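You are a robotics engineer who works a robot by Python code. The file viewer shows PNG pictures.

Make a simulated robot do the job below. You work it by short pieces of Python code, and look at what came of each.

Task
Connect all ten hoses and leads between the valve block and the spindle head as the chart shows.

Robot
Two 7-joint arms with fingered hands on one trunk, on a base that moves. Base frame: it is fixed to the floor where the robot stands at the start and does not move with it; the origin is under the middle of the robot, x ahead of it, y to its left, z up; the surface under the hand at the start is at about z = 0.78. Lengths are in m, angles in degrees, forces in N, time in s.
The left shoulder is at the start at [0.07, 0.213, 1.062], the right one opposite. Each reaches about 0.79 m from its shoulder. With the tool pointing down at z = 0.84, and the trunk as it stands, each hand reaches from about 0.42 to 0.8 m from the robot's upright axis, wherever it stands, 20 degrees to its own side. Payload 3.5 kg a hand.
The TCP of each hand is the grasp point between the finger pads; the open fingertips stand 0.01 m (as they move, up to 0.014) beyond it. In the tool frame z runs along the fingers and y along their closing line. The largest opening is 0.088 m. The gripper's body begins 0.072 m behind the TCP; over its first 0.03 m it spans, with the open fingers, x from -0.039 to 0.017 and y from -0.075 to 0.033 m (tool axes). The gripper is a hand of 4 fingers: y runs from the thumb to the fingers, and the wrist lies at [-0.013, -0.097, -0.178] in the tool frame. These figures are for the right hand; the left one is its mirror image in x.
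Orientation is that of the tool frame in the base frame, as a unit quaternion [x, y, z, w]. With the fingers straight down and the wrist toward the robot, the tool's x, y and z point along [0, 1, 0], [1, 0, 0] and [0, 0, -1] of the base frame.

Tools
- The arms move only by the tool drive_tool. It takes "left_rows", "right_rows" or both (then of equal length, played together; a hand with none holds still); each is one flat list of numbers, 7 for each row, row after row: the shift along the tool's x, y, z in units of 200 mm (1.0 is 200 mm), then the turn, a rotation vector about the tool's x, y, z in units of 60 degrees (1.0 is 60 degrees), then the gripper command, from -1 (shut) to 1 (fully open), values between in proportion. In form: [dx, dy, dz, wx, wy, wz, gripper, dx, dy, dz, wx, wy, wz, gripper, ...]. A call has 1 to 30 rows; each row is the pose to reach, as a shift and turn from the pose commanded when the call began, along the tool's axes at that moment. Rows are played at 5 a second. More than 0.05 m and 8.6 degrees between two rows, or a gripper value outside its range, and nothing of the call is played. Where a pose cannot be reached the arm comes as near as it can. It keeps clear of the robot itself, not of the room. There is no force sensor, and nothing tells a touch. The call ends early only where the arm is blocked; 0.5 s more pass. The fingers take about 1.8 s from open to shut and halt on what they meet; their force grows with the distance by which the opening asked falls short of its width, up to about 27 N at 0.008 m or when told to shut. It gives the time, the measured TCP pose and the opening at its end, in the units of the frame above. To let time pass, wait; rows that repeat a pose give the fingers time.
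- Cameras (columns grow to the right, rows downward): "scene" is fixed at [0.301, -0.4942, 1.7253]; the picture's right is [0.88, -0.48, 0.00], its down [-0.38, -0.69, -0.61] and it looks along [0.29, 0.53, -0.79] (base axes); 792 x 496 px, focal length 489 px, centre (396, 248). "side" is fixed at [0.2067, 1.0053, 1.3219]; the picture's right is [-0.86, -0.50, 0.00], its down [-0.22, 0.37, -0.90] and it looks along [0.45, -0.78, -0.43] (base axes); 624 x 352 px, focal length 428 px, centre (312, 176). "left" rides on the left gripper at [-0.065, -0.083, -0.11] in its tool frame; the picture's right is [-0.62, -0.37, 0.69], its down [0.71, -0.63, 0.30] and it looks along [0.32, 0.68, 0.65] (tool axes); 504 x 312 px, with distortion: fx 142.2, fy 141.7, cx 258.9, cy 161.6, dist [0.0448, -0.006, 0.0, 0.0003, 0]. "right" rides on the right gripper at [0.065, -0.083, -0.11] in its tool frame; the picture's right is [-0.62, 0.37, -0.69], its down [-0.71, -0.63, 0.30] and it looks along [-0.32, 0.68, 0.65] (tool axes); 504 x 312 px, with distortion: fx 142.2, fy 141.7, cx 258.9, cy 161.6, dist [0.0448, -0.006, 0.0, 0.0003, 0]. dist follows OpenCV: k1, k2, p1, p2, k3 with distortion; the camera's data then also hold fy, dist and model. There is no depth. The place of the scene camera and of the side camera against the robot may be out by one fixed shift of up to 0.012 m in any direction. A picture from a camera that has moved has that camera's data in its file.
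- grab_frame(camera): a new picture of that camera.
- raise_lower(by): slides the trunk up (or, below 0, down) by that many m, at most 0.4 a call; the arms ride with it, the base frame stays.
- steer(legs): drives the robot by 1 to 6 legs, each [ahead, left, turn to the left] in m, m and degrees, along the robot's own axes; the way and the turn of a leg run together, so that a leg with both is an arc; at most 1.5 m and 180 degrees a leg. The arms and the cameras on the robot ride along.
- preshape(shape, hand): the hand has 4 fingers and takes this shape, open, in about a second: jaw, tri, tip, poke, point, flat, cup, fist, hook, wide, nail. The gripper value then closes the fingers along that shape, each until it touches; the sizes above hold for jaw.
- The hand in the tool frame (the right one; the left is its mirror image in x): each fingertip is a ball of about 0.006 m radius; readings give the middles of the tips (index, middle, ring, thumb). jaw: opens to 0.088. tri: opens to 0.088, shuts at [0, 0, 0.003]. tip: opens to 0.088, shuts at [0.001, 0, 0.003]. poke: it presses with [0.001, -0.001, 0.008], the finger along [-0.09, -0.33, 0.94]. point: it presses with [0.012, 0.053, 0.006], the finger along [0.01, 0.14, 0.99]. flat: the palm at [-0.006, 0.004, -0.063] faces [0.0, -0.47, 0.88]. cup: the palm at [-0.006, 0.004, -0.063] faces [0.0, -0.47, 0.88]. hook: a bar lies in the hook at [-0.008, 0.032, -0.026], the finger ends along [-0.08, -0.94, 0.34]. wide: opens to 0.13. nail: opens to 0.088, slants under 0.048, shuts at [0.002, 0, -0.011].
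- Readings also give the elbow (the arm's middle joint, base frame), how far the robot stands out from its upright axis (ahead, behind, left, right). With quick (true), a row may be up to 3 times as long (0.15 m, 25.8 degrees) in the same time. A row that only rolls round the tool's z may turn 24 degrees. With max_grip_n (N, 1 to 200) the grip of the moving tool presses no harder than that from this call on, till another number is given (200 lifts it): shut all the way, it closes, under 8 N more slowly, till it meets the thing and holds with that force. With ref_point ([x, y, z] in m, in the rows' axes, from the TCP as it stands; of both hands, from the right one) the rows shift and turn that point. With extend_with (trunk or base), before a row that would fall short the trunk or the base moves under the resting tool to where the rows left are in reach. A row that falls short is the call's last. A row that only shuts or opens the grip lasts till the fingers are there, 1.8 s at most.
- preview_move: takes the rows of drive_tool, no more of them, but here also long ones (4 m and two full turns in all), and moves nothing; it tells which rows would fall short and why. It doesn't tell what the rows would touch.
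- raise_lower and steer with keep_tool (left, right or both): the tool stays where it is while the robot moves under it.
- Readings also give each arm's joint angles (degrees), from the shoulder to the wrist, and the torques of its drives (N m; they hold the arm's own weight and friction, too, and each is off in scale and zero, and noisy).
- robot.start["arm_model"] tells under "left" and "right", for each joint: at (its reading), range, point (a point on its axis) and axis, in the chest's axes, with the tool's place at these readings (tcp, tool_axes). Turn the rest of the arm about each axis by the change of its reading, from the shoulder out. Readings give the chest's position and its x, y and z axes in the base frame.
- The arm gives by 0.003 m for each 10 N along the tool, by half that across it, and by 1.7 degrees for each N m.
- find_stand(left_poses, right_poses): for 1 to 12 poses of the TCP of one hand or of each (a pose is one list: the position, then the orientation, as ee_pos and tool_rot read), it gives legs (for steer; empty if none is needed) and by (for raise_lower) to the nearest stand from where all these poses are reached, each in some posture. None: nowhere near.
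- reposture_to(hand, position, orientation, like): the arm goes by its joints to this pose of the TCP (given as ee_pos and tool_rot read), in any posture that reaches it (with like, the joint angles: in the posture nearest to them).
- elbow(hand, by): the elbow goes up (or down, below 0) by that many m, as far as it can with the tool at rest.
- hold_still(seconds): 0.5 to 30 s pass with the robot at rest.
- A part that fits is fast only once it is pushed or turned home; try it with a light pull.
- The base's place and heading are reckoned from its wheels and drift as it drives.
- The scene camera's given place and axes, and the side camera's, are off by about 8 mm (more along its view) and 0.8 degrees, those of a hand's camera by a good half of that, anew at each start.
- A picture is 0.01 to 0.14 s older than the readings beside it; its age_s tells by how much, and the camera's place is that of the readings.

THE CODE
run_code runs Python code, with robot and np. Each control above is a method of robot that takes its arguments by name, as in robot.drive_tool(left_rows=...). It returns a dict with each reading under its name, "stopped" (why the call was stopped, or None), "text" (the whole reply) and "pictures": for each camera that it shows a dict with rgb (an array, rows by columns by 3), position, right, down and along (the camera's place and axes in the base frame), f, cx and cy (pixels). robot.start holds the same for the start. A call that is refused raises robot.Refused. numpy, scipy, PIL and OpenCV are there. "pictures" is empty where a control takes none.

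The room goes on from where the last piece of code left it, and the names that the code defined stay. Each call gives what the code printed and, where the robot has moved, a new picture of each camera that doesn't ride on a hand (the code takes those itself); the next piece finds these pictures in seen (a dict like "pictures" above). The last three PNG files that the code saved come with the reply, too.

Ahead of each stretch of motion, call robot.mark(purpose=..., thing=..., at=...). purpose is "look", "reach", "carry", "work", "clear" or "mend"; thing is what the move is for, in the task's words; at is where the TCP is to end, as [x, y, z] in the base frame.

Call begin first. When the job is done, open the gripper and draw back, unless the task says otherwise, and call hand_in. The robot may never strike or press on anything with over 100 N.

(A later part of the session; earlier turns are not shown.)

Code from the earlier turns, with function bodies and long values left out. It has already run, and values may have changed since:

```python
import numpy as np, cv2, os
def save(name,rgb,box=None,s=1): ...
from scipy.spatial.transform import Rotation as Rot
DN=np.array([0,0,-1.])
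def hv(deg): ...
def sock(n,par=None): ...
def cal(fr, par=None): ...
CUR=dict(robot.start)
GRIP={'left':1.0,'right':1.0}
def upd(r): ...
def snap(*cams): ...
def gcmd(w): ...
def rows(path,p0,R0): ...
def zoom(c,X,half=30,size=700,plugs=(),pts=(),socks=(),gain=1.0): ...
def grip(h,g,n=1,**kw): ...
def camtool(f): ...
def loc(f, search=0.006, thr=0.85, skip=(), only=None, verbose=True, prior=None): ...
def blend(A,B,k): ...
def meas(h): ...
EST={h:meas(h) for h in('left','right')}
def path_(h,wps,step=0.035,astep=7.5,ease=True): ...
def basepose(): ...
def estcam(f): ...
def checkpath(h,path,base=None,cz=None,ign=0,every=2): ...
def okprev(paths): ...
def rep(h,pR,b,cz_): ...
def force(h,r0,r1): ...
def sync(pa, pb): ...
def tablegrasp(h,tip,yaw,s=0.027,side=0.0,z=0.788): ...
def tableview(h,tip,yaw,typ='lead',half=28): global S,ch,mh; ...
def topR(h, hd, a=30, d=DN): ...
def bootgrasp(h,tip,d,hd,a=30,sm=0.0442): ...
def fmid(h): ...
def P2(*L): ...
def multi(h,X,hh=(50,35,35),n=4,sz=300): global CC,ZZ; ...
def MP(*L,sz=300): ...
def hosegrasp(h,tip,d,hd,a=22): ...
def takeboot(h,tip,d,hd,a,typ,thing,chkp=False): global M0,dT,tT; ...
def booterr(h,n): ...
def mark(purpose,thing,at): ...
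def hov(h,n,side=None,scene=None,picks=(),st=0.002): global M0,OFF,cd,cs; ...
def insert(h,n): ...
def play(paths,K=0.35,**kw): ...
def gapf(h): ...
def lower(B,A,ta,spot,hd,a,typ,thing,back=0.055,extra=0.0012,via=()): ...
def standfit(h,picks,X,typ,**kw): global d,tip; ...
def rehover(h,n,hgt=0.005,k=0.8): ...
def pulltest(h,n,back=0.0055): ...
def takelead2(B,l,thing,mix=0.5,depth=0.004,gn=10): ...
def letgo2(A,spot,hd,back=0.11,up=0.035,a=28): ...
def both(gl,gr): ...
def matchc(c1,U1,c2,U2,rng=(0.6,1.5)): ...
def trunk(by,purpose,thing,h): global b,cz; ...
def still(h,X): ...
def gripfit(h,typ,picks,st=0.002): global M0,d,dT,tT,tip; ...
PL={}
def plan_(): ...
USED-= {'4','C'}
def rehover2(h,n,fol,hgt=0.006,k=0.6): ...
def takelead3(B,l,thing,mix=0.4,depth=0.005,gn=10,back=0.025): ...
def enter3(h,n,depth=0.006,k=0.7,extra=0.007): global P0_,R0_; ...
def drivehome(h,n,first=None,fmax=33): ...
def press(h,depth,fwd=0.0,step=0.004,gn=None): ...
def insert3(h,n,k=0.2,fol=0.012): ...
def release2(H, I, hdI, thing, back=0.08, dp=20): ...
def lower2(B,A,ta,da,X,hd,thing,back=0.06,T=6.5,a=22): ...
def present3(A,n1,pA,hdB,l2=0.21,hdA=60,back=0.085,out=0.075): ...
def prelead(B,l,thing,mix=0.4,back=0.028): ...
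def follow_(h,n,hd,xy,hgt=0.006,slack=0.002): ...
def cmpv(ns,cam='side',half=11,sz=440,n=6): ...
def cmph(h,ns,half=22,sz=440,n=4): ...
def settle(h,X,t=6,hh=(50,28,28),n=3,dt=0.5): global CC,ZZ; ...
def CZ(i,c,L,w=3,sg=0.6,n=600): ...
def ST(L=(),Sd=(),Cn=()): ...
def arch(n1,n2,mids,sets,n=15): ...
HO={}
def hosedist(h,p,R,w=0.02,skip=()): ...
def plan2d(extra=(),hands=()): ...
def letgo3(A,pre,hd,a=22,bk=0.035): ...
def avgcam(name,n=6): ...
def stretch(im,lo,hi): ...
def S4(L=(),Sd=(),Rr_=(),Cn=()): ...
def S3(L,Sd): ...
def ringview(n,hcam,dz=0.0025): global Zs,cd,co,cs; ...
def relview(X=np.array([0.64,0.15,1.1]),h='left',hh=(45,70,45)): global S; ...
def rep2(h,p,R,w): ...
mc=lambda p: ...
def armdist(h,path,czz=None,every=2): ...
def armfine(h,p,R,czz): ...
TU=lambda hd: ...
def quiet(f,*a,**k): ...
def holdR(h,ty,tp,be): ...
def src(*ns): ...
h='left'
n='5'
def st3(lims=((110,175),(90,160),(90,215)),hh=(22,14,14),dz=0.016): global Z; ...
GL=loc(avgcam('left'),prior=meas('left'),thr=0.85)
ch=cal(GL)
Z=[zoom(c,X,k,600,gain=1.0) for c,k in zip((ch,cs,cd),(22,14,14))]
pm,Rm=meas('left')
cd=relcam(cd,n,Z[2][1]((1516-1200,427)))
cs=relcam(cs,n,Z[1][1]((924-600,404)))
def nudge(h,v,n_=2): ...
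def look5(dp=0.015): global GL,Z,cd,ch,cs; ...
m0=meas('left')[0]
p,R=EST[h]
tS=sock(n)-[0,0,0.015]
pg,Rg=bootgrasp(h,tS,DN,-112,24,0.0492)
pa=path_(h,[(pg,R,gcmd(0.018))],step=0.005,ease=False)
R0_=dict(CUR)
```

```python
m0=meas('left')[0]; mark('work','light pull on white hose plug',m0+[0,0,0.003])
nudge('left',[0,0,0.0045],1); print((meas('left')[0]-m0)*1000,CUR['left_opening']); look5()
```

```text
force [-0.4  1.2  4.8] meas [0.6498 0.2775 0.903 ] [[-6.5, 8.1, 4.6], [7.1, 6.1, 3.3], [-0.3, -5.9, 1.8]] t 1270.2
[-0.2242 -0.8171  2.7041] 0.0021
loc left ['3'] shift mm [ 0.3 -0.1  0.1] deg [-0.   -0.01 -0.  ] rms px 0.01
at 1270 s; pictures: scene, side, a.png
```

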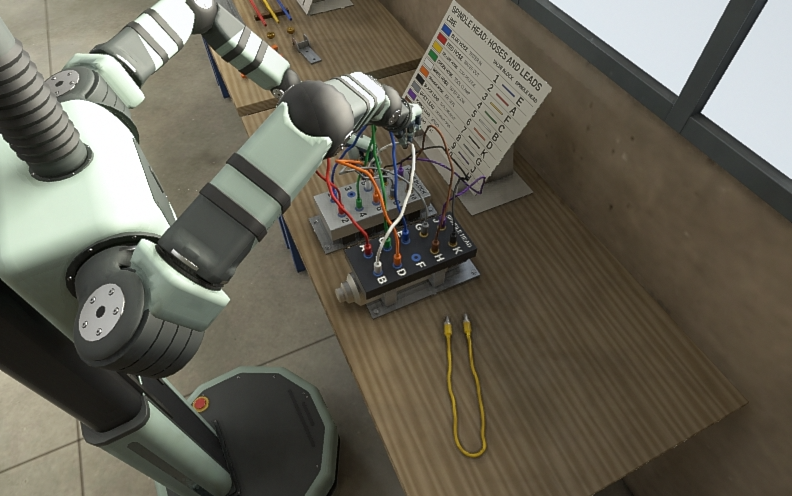

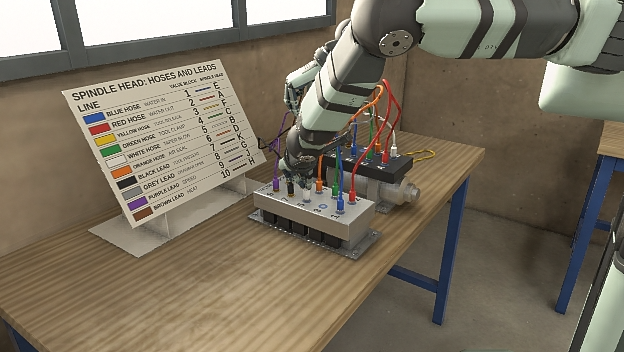

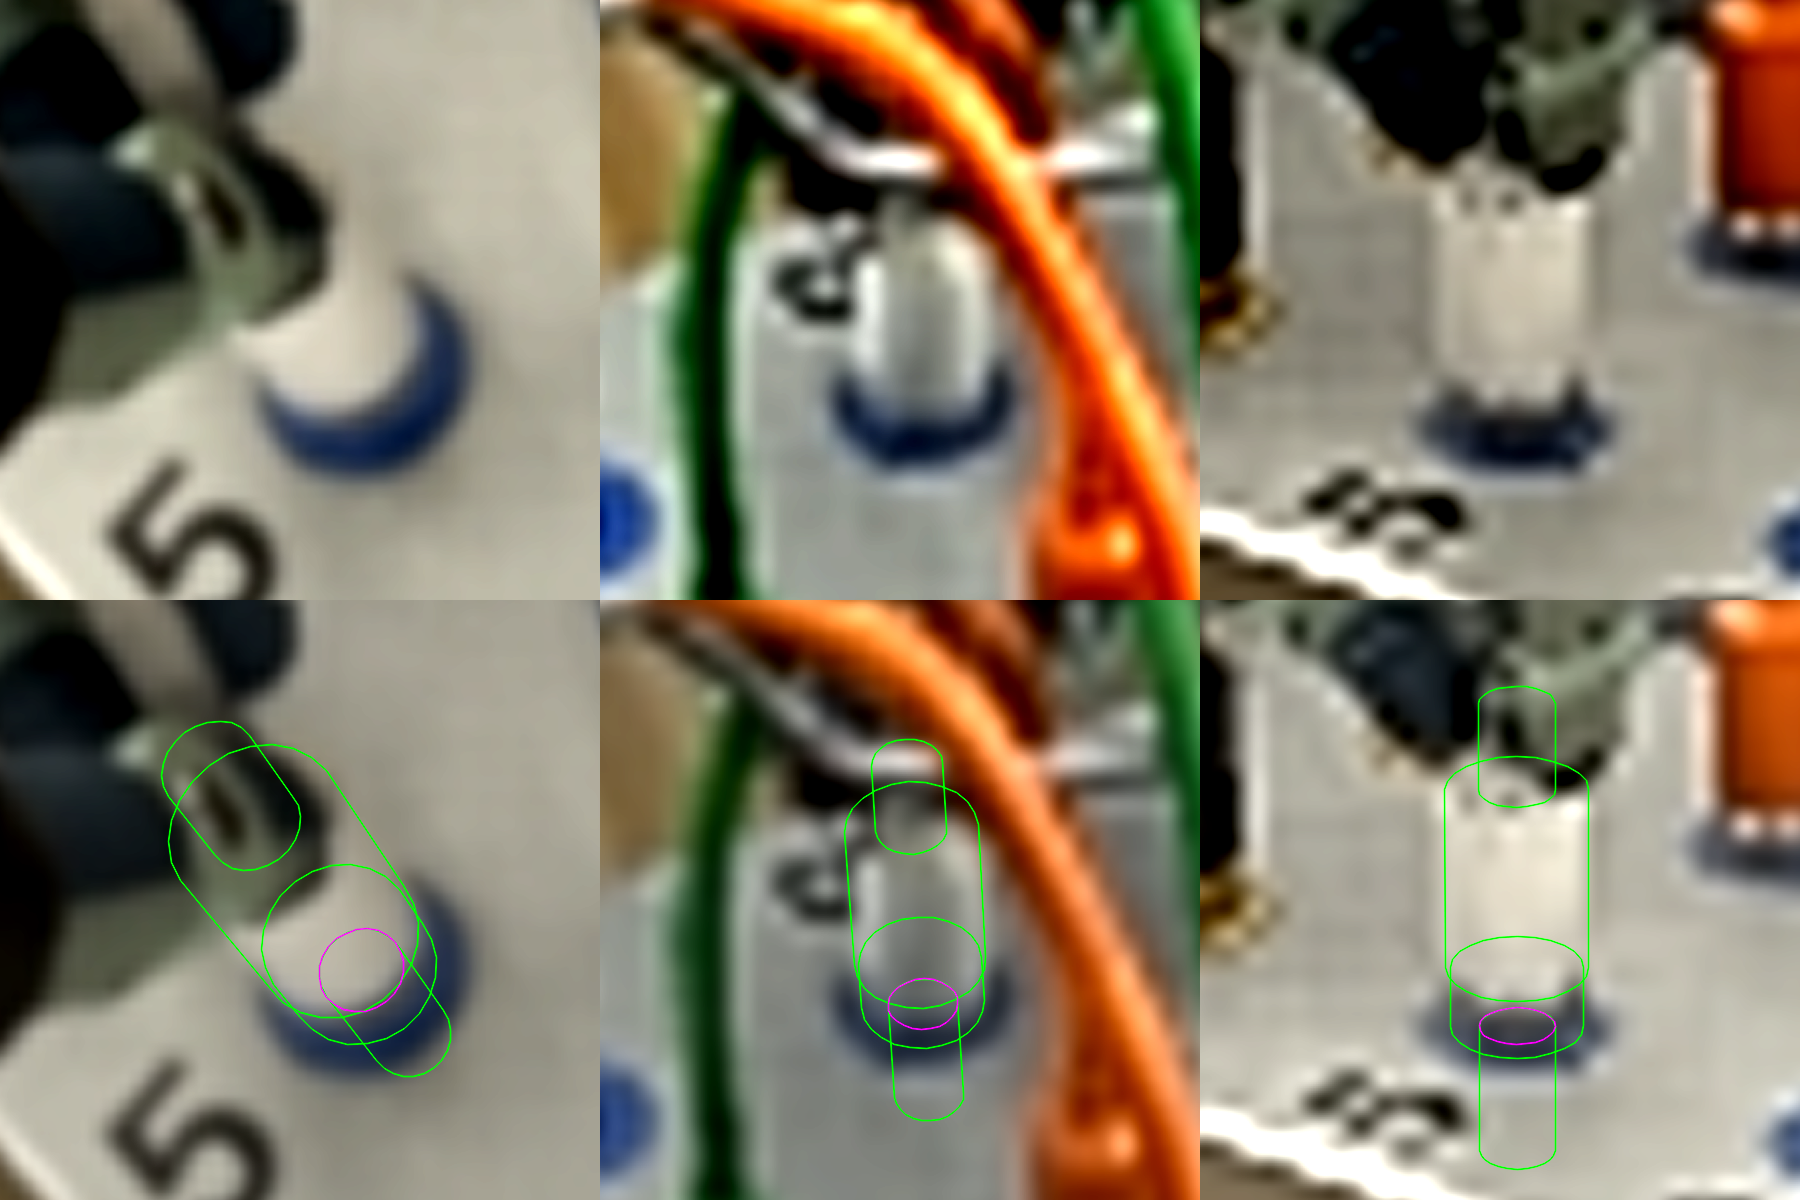

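```python
USED.add('5'); p,R=EST['right']; print(p,R.round(2))
for w in (0.01,0.03,0.04,0.05):
    for dz in (0,0.02,0.04,0.08): print(w,dz,hosedist('right',p-dz*R[:,2],R,w)[:3])
relview(np.array([0.68,0.18,1.04]),'right',hh=(60,70,60))
```

```text
[0.7136 0.2055 1.0372] [[-0.66  0.73  0.17]
 [ 0.74  0.67 -0.03]
 [-0.14  0.1  -0.98]]
0.01 0 [(-0.006, 'blue', 'palm2'), (0.008, 'green', 'flange'), (0.015, 'brown', 'ringB')]
0.01 0.02 [(0.004, 'blue', 'th3'), (0.02, 'green', 'flange'), (0.025, 'brown', 'ringB')]
0.01 0.04 [(-0.001, 'blue', 'th3'), (0.021, 'green', 'th3'), (0.034, 'brown', 'mid')]
0.01 0.08 [(0.014, 'blue', 'th2'), (0.031, 'green', 'th2'), (0.053, 'brown', 'mid')]
0.03 0 [(-0.006, 'blue', 'palm2'), (0.008, 'green', 'flange'), (0.015, 'brown', 'ringB')]
0.03 0.02 [(0.004, 'blue', 'th3'), (0.02, 'green', 'flange'), (0.025, 'brown', 'ringB')]
0.03 0.04 [(-0.001, 'blue', 'th3'), (0.021, 'green', 'th3'), (0.037, 'brown', 'mid')]
0.03 0.08 [(0.009, 'blue', 'th1'), (0.028, 'green', 'th2'), (0.054, 'brown', 'mid')]
0.04 0 [(-0.006, 'blue', 'palm2'), (0.008, 'green', 'flange'), (0.015, 'brown', 'ringB')]
0.04 0.02 [(0.004, 'blue', 'th3'), (0.02, 'green', 'flange'), (0.025, 'brown', 'ringB')]
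0.04 0.04 [(-0.001, 'blue', 'th3'), (0.021, 'green', 'th3'), (0.037, 'brown', 'ringB')]
0.04 0.08 [(0.007, 'blue', 'th1'), (0.027, 'green', 'th2'), (0.055, 'brown', 'mid')]
0.05 0 [(-0.006, 'blue', 'palm2'), (0.008, 'green', 'flange'), (0.015, 'brown', 'ringB')]
0.05 0.02 [(0.004, 'blue', 'th3'), (0.02, 'green', 'flange'), (0.025, 'brown', 'ringB')]
0.05 0.04 [(-0.001, 'blue', 'th3'), (0.021, 'green', 'th3'), (0.037, 'brown', 'ringB')]
0.05 0.08 [(0.004, 'blue', 'th1'), (0.026, 'green', 'th2'), (0.057, 'brown', 'mid')]
at 1270 s; pictures: a.png
```

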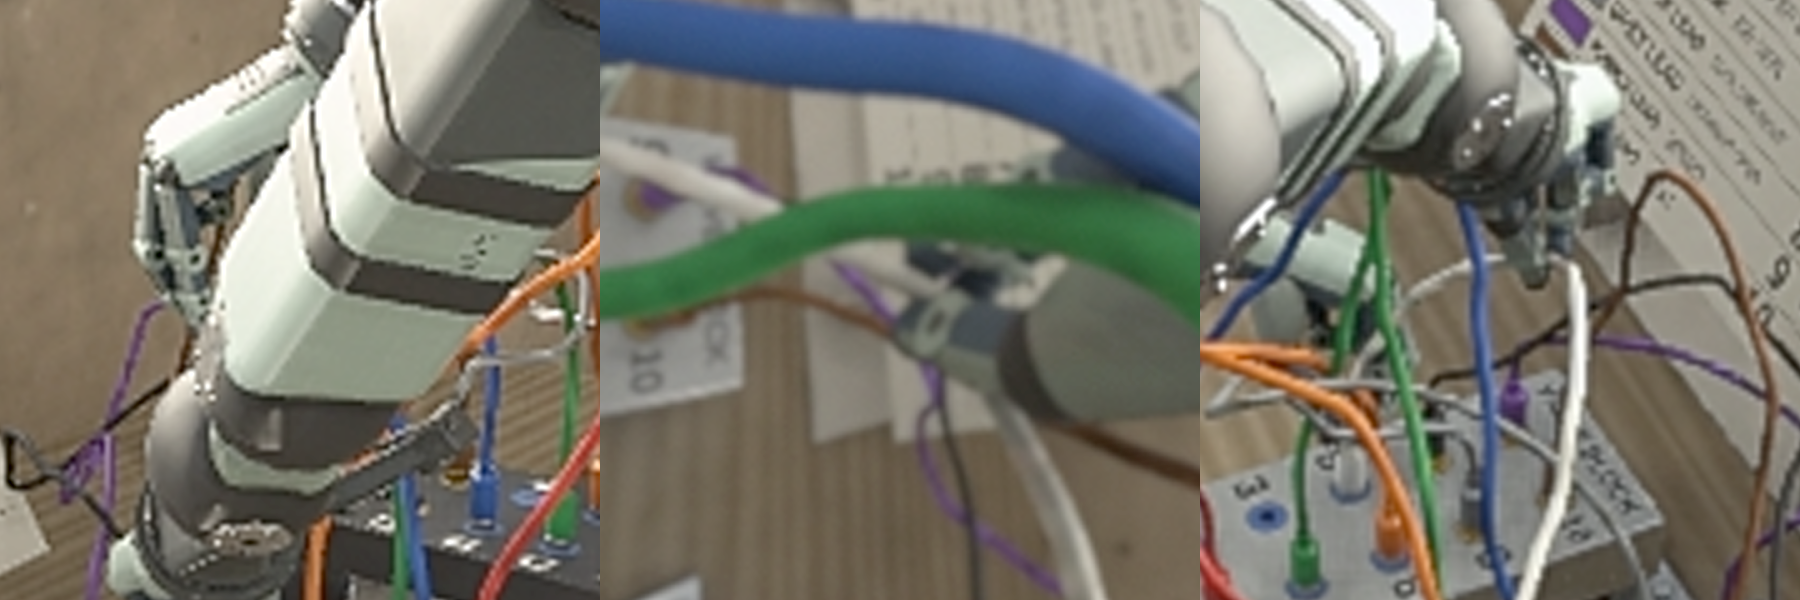

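```python
mark('clear','white hose',EST['right'][0])
pl_=[(EST['left'][0]-[0,0,0.004],EST['left'][1],GRIP['left'])]*3; pr_=[(EST['right'][0],EST['right'][1],g) for g in (gcmd(0.015),gcmd(0.03),gcmd(0.045))]
play({'left':pl_,'right':pr_},K=0); print(CUR['right_fingertips'])
relview(np.array([0.68,0.18,1.04]),'right',hh=(60,90,60))
```

```text
left at [0.6497 0.2778 0.9031] err mm [-0.6  0.5  2.2] deg [-0.  -0.   0.1] open 0.0007 q [101  44  28  90 -11  -7 -53] t 1272.9
right at [0.7131 0.2061 1.0377] err mm [-0.4  0.6  0.5] deg [ 0.1 -0.1 -0.1] open 0.0449 q [116 -16  38  67  18  -4 -33] t 1272.9
[[0.0071, 0.0279, 0.004], [-0.0077, 0.0278, 0.0031], [-0.0209, -0.006, -0.0463], [-0.0007, -0.0294, 0.0015]]
at 1273 s; pictures: scene, side, a.png
```

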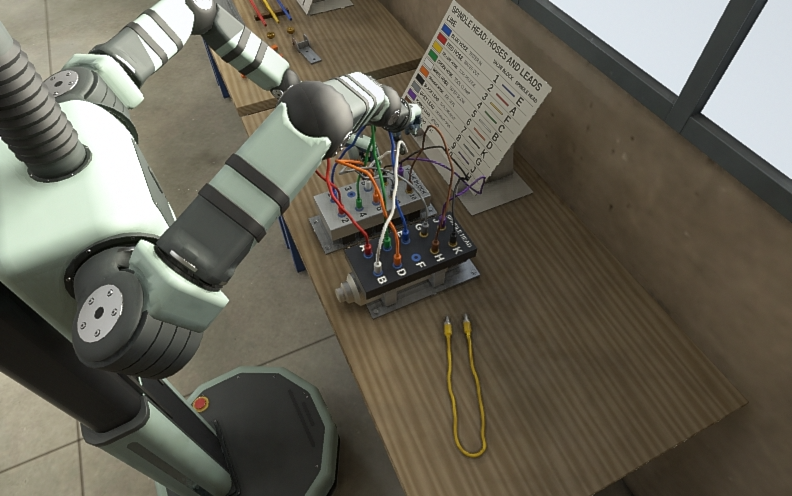

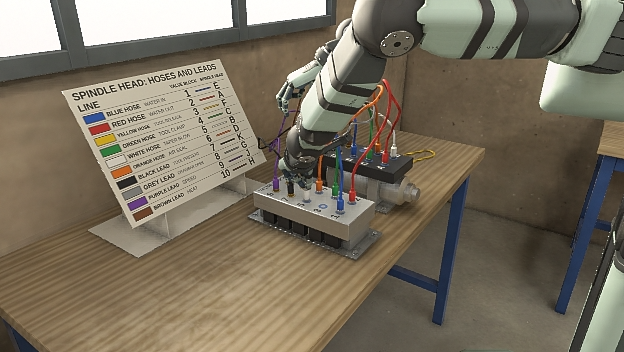

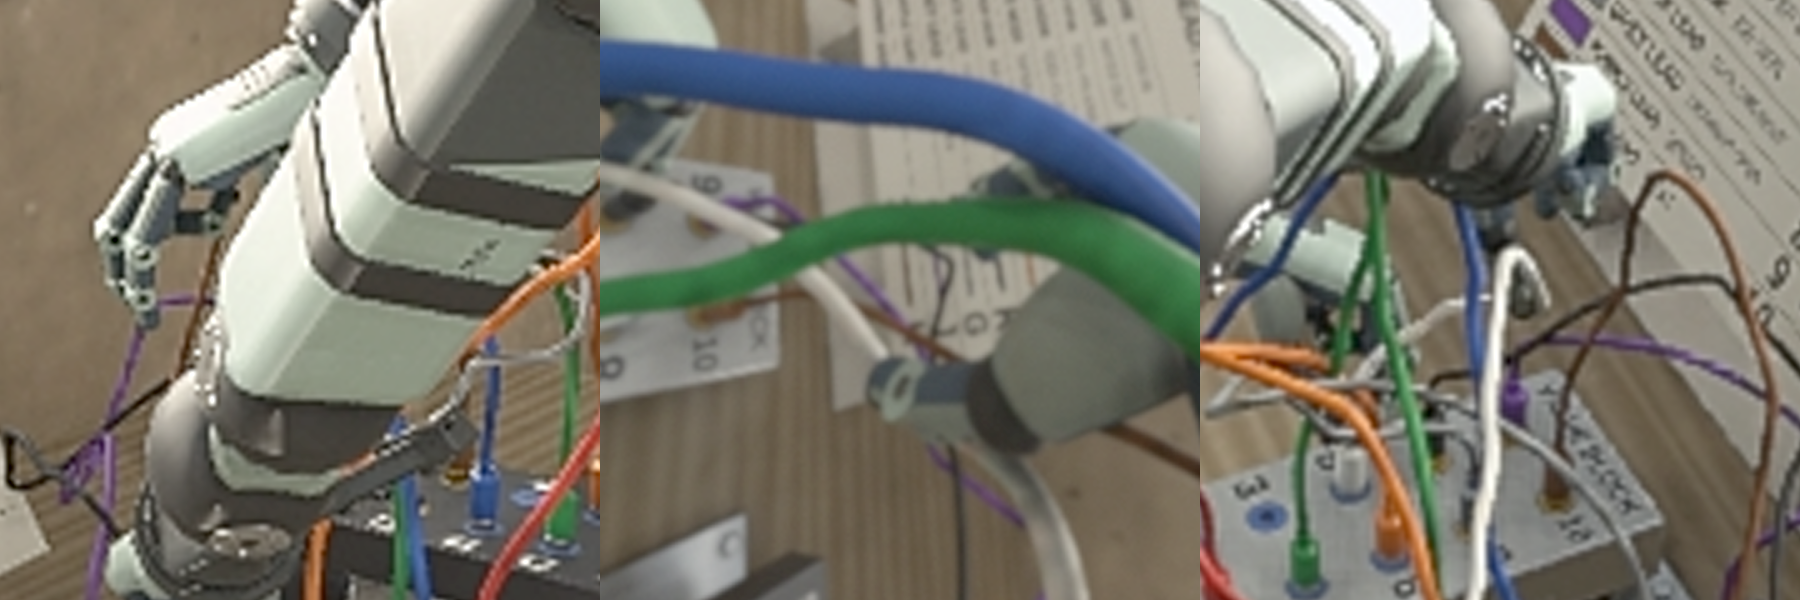

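```python
p,R=EST['right']; pe=p-0.035*R[:,2]+[0.004,0,0]
mark('clear','white hose',pe); play({'right':path_('right',[(pe,R,gcmd(0.055))],step=0.012)})
relview(np.array([0.68,0.18,1.06]),'right',hh=(60,90,60))
```

```text
right at [0.7118 0.207  1.072 ] err mm [0.2 0.4 0.3] deg [ 0.1 -0.1 -0.1] open 0.0559 q [121 -16  40  68  19  -7 -32] t 1274.4
at 1274 s; pictures: scene, side, a.png
```

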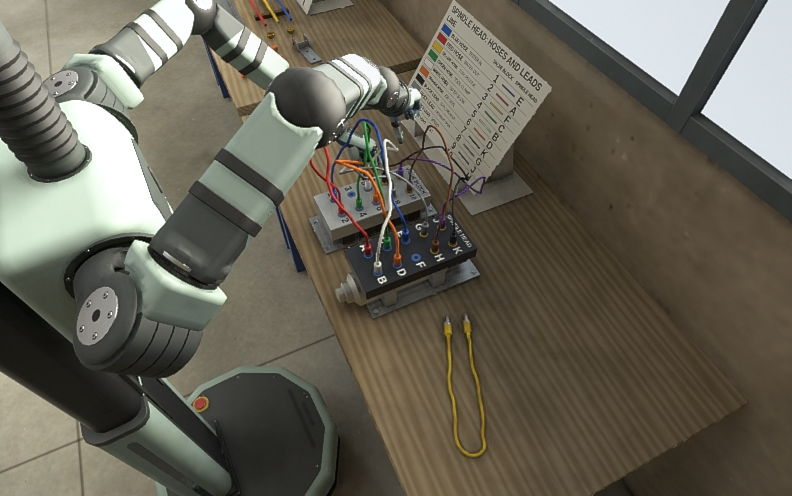

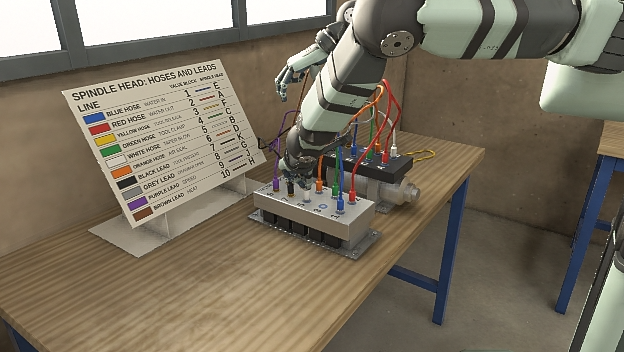

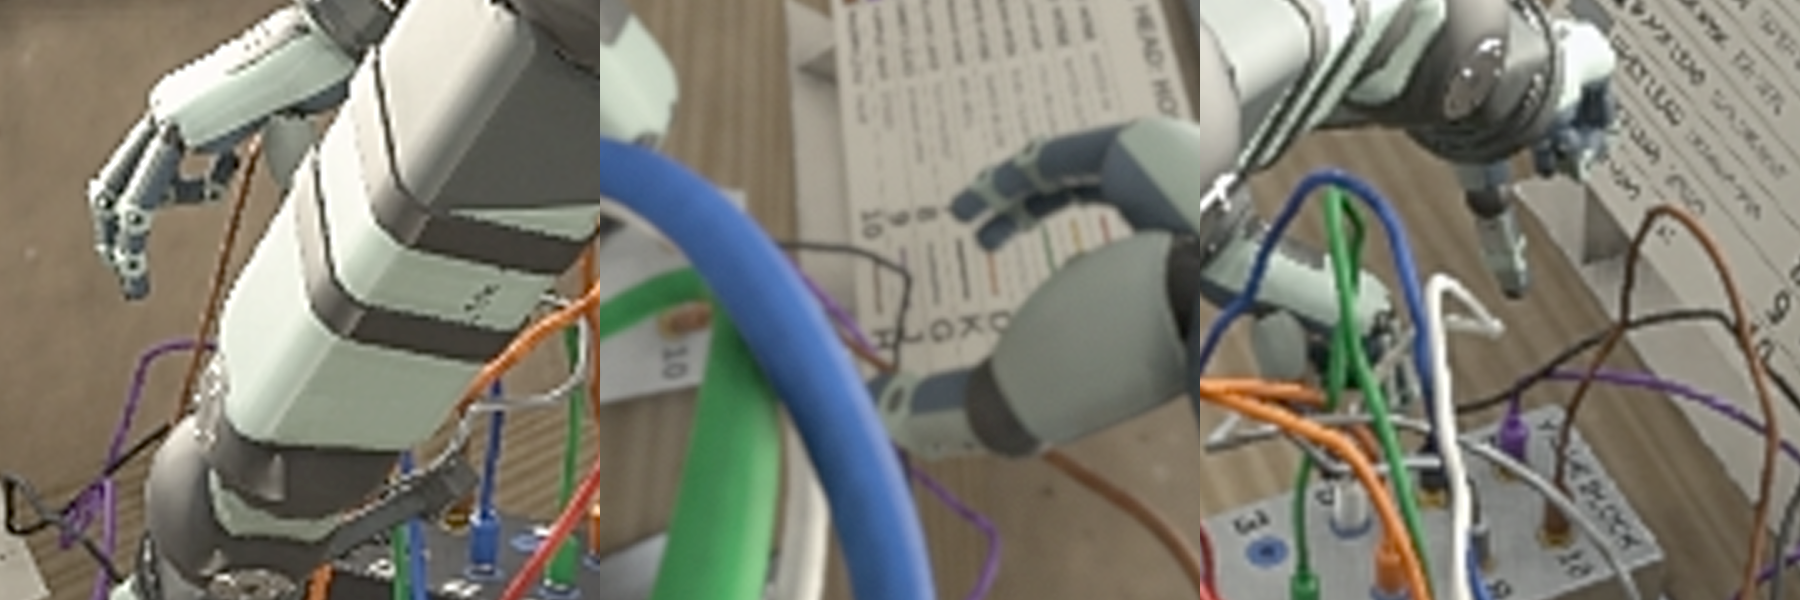

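```python
mark('clear','white hose plug',EST['left'][0]-0.028*hv(-112))
grip('left',gcmd(0.022))
p,R=EST['left']; pa=path_('left',[(p-0.028*hv(-112)+[0,0,0.006],R,None)],step=0.011)
p,R=EST['right']; pb=path_('right',[(p+[0.006,0,0.045],R,None),(p+[0.004,-0.005,0.10],R,gcmd(0.04))],step=0.03)
P={}; P['left'],P['right']=sync(pa,pb); print(armdist('right',P['right']),rep2('left',*P['left'][-1][:2],0.022))
if okprev(P): play(P)
relview(np.array([0.65,0.25,0.96]),'left',hh=(50,90,50))
```

```text
left open 0.0193 tips [[-0.0078, 0.0162, 0.0042], [-0.0001, -0.017, 0.0023]] t 1275.5
[(0.009, 'blue', 'th3', 0), (0.029, 'green', 'th3', 0), (0.037, 'brown', 'ringB', 0)] [(0.016, 'idx1', '7'), (0.016, 'idx', '7'), (0.017, 'idx', '5')]
left at [0.66   0.3033 0.9071] err mm [-0.8  0.1  0.3] deg [-0.1  0.1  0.1] open 0.0192 q [102  45  27  85 -12 -12 -53] t 1277.0
right at [0.7169 0.2028 1.1719] err mm [1.2 1.  0.1] deg [ 0.1  0.  -0. ] open 0.0397 q [131 -14  42  65  21 -19 -32] t 1277.0
at 1277 s; pictures: scene, side, a.png
```

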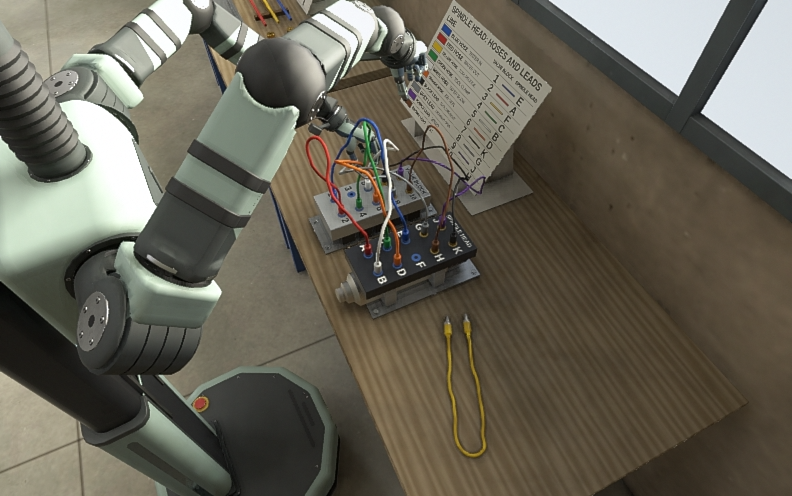

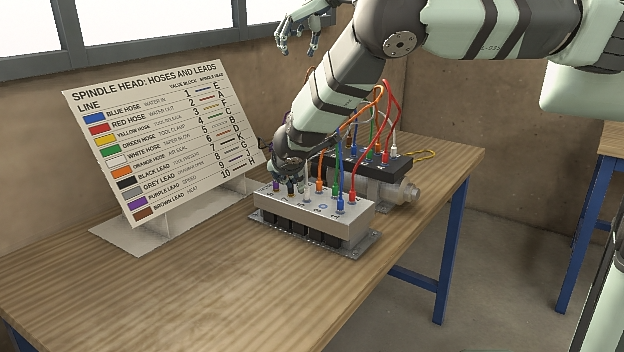

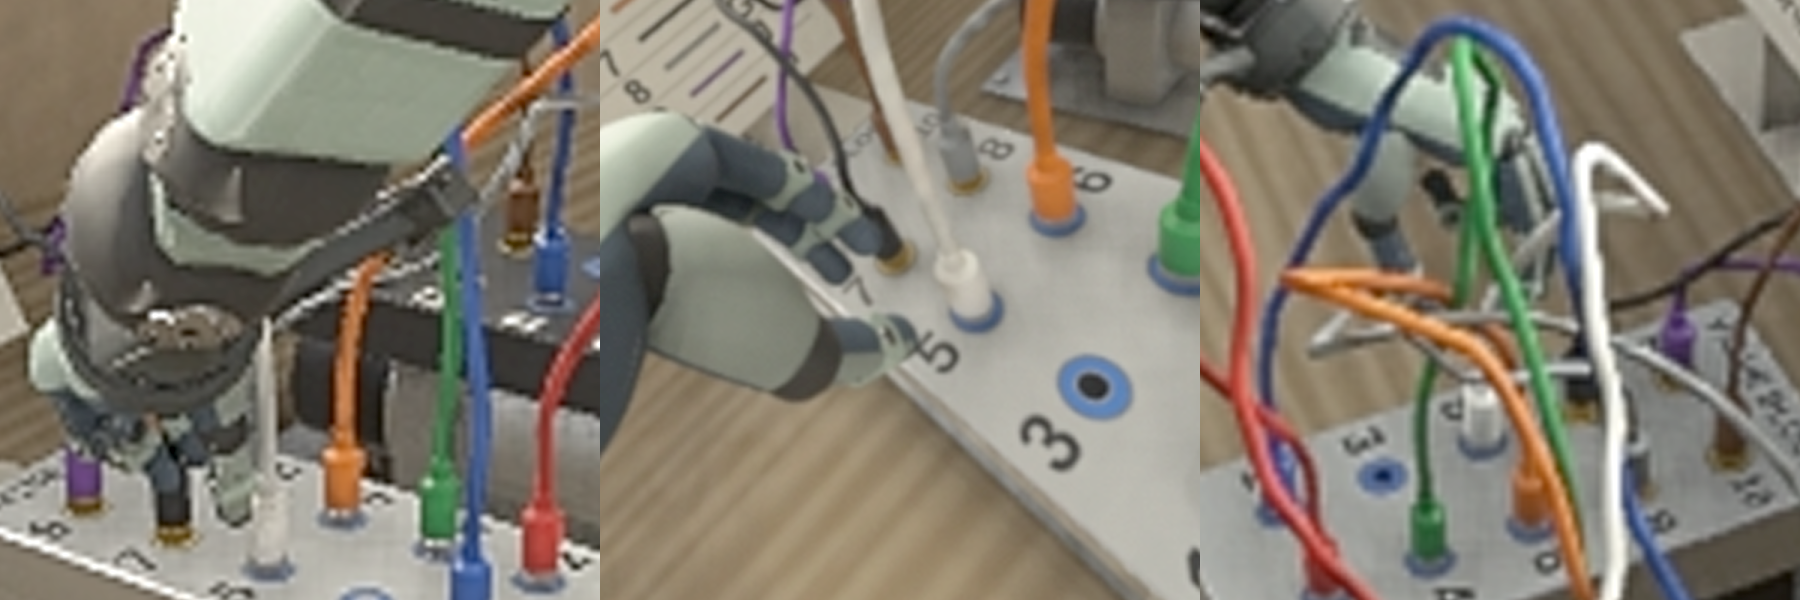

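```python
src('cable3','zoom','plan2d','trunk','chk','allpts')
print(PL['Y1'],PL['Y2'],EST,basepose())
S=snap(); cs=cal(S['scene']); cd=cal(S['side']); ch=estcam(S['right']); co=estcam(S['left'])
X=np.array([0.63,0.14,1.0]); pts=[p for k in HO for p in HO[k][::4]]
save('a.png',np.hstack([zoom(cs,X,95,900,gain=1.3,pts=pts)[0],zoom(ch,X,150,900,gain=1.3,pts=pts)[0]]))
```

```text
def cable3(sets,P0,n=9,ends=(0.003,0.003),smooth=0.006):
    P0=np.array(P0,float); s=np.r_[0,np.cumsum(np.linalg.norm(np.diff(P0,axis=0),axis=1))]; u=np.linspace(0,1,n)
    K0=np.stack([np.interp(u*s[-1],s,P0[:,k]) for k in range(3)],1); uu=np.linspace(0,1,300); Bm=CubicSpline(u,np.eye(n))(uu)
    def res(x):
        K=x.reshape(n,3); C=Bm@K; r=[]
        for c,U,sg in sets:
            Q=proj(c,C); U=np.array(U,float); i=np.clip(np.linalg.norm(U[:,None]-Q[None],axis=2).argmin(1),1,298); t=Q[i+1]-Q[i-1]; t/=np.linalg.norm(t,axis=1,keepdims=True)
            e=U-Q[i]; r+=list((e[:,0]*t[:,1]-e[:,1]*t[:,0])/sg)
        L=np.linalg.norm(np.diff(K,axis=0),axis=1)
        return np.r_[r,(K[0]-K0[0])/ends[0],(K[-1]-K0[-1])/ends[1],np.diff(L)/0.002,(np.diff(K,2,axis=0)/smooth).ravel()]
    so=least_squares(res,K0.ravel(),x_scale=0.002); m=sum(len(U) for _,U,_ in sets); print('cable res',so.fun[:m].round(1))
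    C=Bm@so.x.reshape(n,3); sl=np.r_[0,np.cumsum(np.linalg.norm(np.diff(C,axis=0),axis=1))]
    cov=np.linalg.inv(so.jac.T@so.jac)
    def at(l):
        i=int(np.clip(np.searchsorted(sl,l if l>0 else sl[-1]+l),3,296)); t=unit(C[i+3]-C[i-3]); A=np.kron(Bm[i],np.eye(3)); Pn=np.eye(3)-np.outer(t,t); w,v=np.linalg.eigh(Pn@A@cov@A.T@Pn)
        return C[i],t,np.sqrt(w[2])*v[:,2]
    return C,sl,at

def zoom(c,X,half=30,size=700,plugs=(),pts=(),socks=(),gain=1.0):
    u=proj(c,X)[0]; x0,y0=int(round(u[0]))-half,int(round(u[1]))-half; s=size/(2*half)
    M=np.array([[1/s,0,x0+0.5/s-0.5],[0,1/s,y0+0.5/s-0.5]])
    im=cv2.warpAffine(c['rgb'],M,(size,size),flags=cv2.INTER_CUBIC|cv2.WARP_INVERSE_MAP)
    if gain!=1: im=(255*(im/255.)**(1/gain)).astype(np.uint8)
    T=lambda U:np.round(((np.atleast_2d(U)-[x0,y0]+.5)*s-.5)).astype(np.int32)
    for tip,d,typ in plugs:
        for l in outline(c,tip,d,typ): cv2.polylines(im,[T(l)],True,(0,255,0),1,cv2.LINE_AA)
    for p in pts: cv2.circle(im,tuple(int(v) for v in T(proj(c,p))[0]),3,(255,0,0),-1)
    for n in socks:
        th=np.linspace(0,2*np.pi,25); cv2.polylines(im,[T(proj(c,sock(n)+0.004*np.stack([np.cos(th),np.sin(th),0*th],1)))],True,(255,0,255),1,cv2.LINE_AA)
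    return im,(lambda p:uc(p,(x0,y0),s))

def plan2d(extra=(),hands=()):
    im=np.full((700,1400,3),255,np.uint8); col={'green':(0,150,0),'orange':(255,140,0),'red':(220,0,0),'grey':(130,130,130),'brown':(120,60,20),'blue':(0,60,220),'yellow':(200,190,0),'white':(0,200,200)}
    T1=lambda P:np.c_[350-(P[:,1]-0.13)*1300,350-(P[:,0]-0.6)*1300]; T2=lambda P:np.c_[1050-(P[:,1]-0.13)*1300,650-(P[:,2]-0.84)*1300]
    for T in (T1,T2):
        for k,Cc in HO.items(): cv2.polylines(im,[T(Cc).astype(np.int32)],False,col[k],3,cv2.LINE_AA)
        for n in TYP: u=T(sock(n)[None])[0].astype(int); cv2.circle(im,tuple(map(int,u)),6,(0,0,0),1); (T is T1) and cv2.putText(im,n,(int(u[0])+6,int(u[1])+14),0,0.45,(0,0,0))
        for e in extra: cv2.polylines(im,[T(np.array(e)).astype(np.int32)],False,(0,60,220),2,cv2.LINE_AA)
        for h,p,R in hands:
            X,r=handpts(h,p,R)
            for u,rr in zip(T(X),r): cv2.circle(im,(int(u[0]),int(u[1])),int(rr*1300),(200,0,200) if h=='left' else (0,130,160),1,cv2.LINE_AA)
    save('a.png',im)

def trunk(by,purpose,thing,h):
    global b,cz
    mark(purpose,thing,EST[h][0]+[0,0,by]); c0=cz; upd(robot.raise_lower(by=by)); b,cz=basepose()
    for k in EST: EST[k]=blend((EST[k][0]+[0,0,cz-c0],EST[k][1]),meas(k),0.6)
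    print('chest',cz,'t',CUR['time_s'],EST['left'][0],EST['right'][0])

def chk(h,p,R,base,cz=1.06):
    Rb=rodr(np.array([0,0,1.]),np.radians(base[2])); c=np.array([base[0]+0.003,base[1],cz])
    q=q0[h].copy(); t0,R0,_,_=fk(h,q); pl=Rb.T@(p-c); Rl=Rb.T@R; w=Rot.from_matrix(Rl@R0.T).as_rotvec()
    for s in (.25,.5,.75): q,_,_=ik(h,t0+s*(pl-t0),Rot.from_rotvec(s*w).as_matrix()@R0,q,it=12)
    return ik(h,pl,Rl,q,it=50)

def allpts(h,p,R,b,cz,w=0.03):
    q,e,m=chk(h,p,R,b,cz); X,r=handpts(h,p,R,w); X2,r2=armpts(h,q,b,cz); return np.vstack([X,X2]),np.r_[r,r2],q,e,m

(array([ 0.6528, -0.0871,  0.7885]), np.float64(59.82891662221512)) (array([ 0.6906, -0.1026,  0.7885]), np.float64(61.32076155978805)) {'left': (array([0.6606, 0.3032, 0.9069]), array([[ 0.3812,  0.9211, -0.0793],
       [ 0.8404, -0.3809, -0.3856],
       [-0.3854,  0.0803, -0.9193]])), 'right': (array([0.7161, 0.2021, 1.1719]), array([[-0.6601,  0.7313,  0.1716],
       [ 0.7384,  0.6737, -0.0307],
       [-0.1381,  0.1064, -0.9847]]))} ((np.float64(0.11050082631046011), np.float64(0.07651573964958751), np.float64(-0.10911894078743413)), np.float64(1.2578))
at 1277 s; pictures: a.png
```

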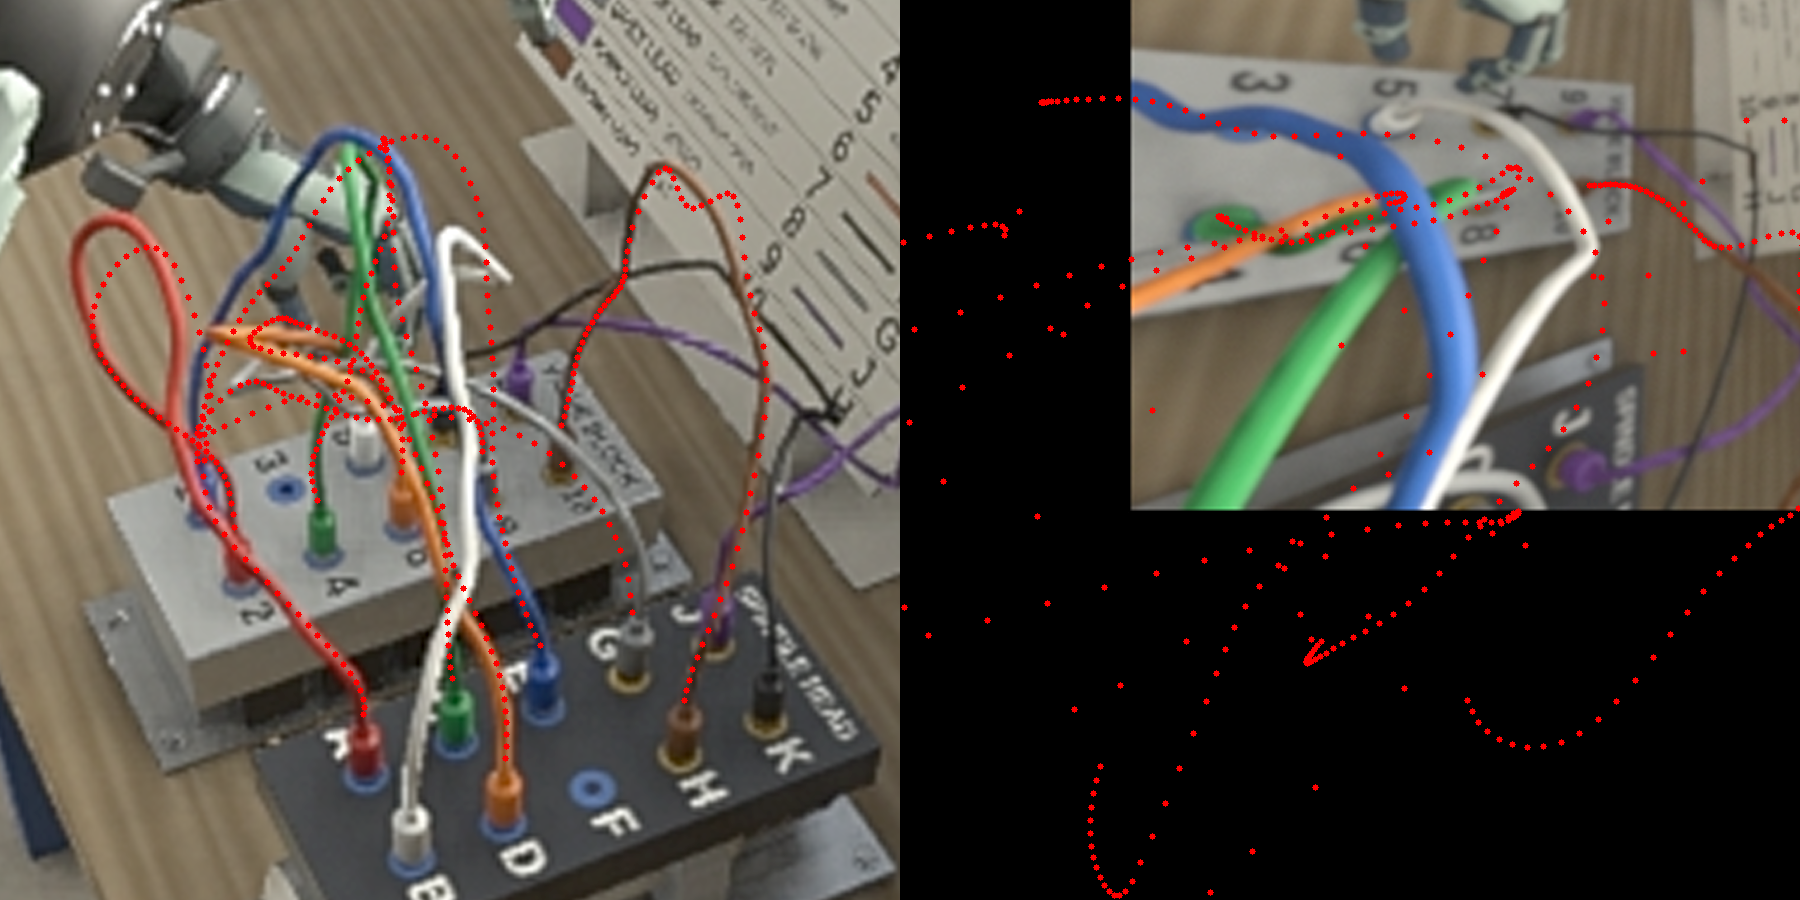

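```python
b,cz=basepose()
cs=cal(avgcam('scene')); X=np.array([0.66,-0.12,0.7885])
save('a.png',np.hstack([zoom(cs,X,35,700,gain=1.4)[0],zoom(cs,X,35,700,gain=1.4,plugs=[(PL[k][0],hv(PL[k][1]),'hose') for k in ('Y1','Y2')])[0]]))
tipY,yawY=PL['Y2']; pg,Rg=tablegrasp('right',tipY,yawY,0.0575,-0.0005,0.7865); print(pg,Rg.round(2),rep('right',(pg,Rg),b,cz),rep2('right',pg,Rg,0.0165),hosedist('right',pg,Rg,0.0165)[:2])
p,R=EST['right']; ph=pg+[0,0,0.045]
pr=path_('right',[(np.array([0.705,0.09,1.195]),blend((p,R),(ph,Rg),0.25)[1],None),(np.array([0.69,-0.09,1.12]),blend((p,R),(ph,Rg),0.65)[1],None),(np.array([0.668,-0.152,0.93]),Rg,gcmd(0.026)),(ph,Rg,gcmd(0.024))],step=0.04)
pl_=path_('left',[(EST['left'][0]-0.04*hv(-108)+[0,0,0.008],None,None),(np.array([0.66,0.41,0.945]),topR('left',-110,22),gcmd(0.028))],step=0.02)
print(checkpath('right',pr),armdist('right',pr)); print(checkpath('left',pl_,ign=3),armdist('left',pl_)); P={'right':pr,'left':pl_}; print(okprev(P))
```

```text
[ 0.6625 -0.1528  0.7865] [[ 0.48  0.88  0.  ]
 [ 0.88 -0.48  0.  ]
 [ 0.    0.   -1.  ]] m32 0.011 cam/spindle [(-0.005, 'idx', 'table'), (-0.005, 'mid', 'table'), (-0.005, 'th', 'table')] [(0.057, 'orange', 'cam'), (0.066, 'brown', 'cam')]
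right rows 18 min margin 13 ikerr 0.000 closest 0.041 ('idx', 'table', 17)
0.0405 [(0.051, 'orange', 'cam', 17), (0.054, 'blue', 'th', 0), (0.06, 'brown', 'cam', 16)]
left rows 8 min margin 61 ikerr 0.000 closest 0.009 ('idx1', '7', 0)
0.009284930037692516 [(0.06, 'blue', 'cam', 0), (0.061, 'grey', 'idx1', 0), (0.066, 'orange', 'idx', 0)]
True
at 1277 s; pictures: scene, side, a.png
```

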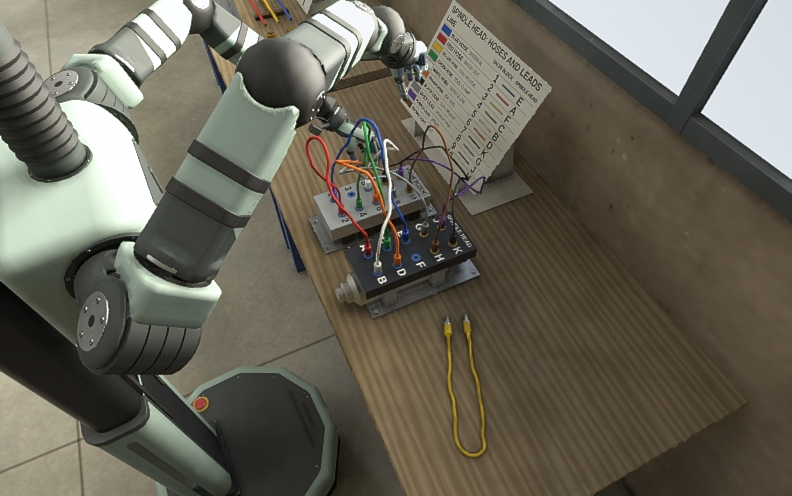

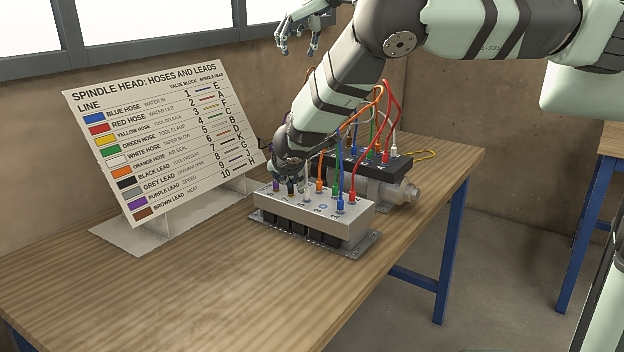

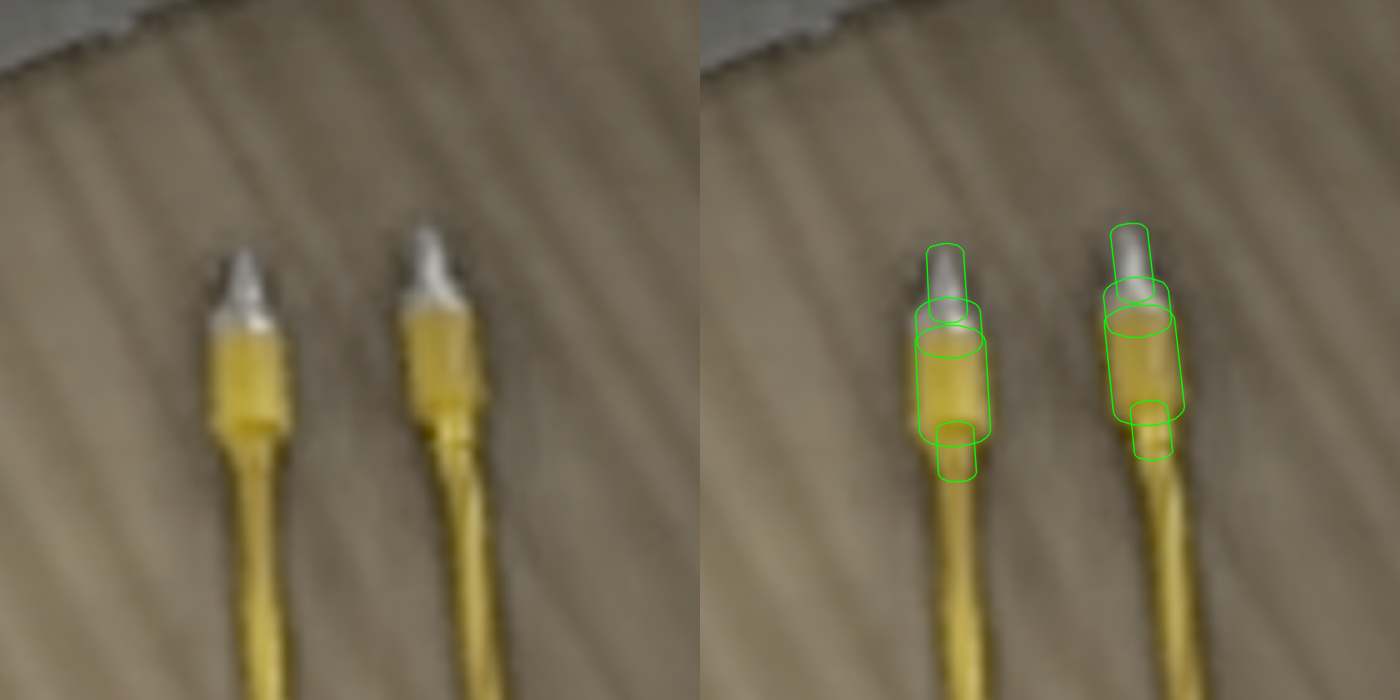

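```python
mark('reach','yellow hose',ph); play(P); tableview('right',tipY,yawY,'hose')
```

```text
right at [ 0.6618 -0.1544  0.8309] err mm [-0.7 -1.5 -0.6] deg [ 0.1  0.2 -0. ] open 0.0236 q [98 11 24 86 37 25 17] t 1281.0
left at [0.6591 0.4117 0.945 ] err mm [-0.9  1.7  0. ] deg [-0.1  0.1  0.1] open 0.026 q [111  52  21  78  -6 -28 -54] t 1281.0
at 1281 s; pictures: scene, side, a.png
```

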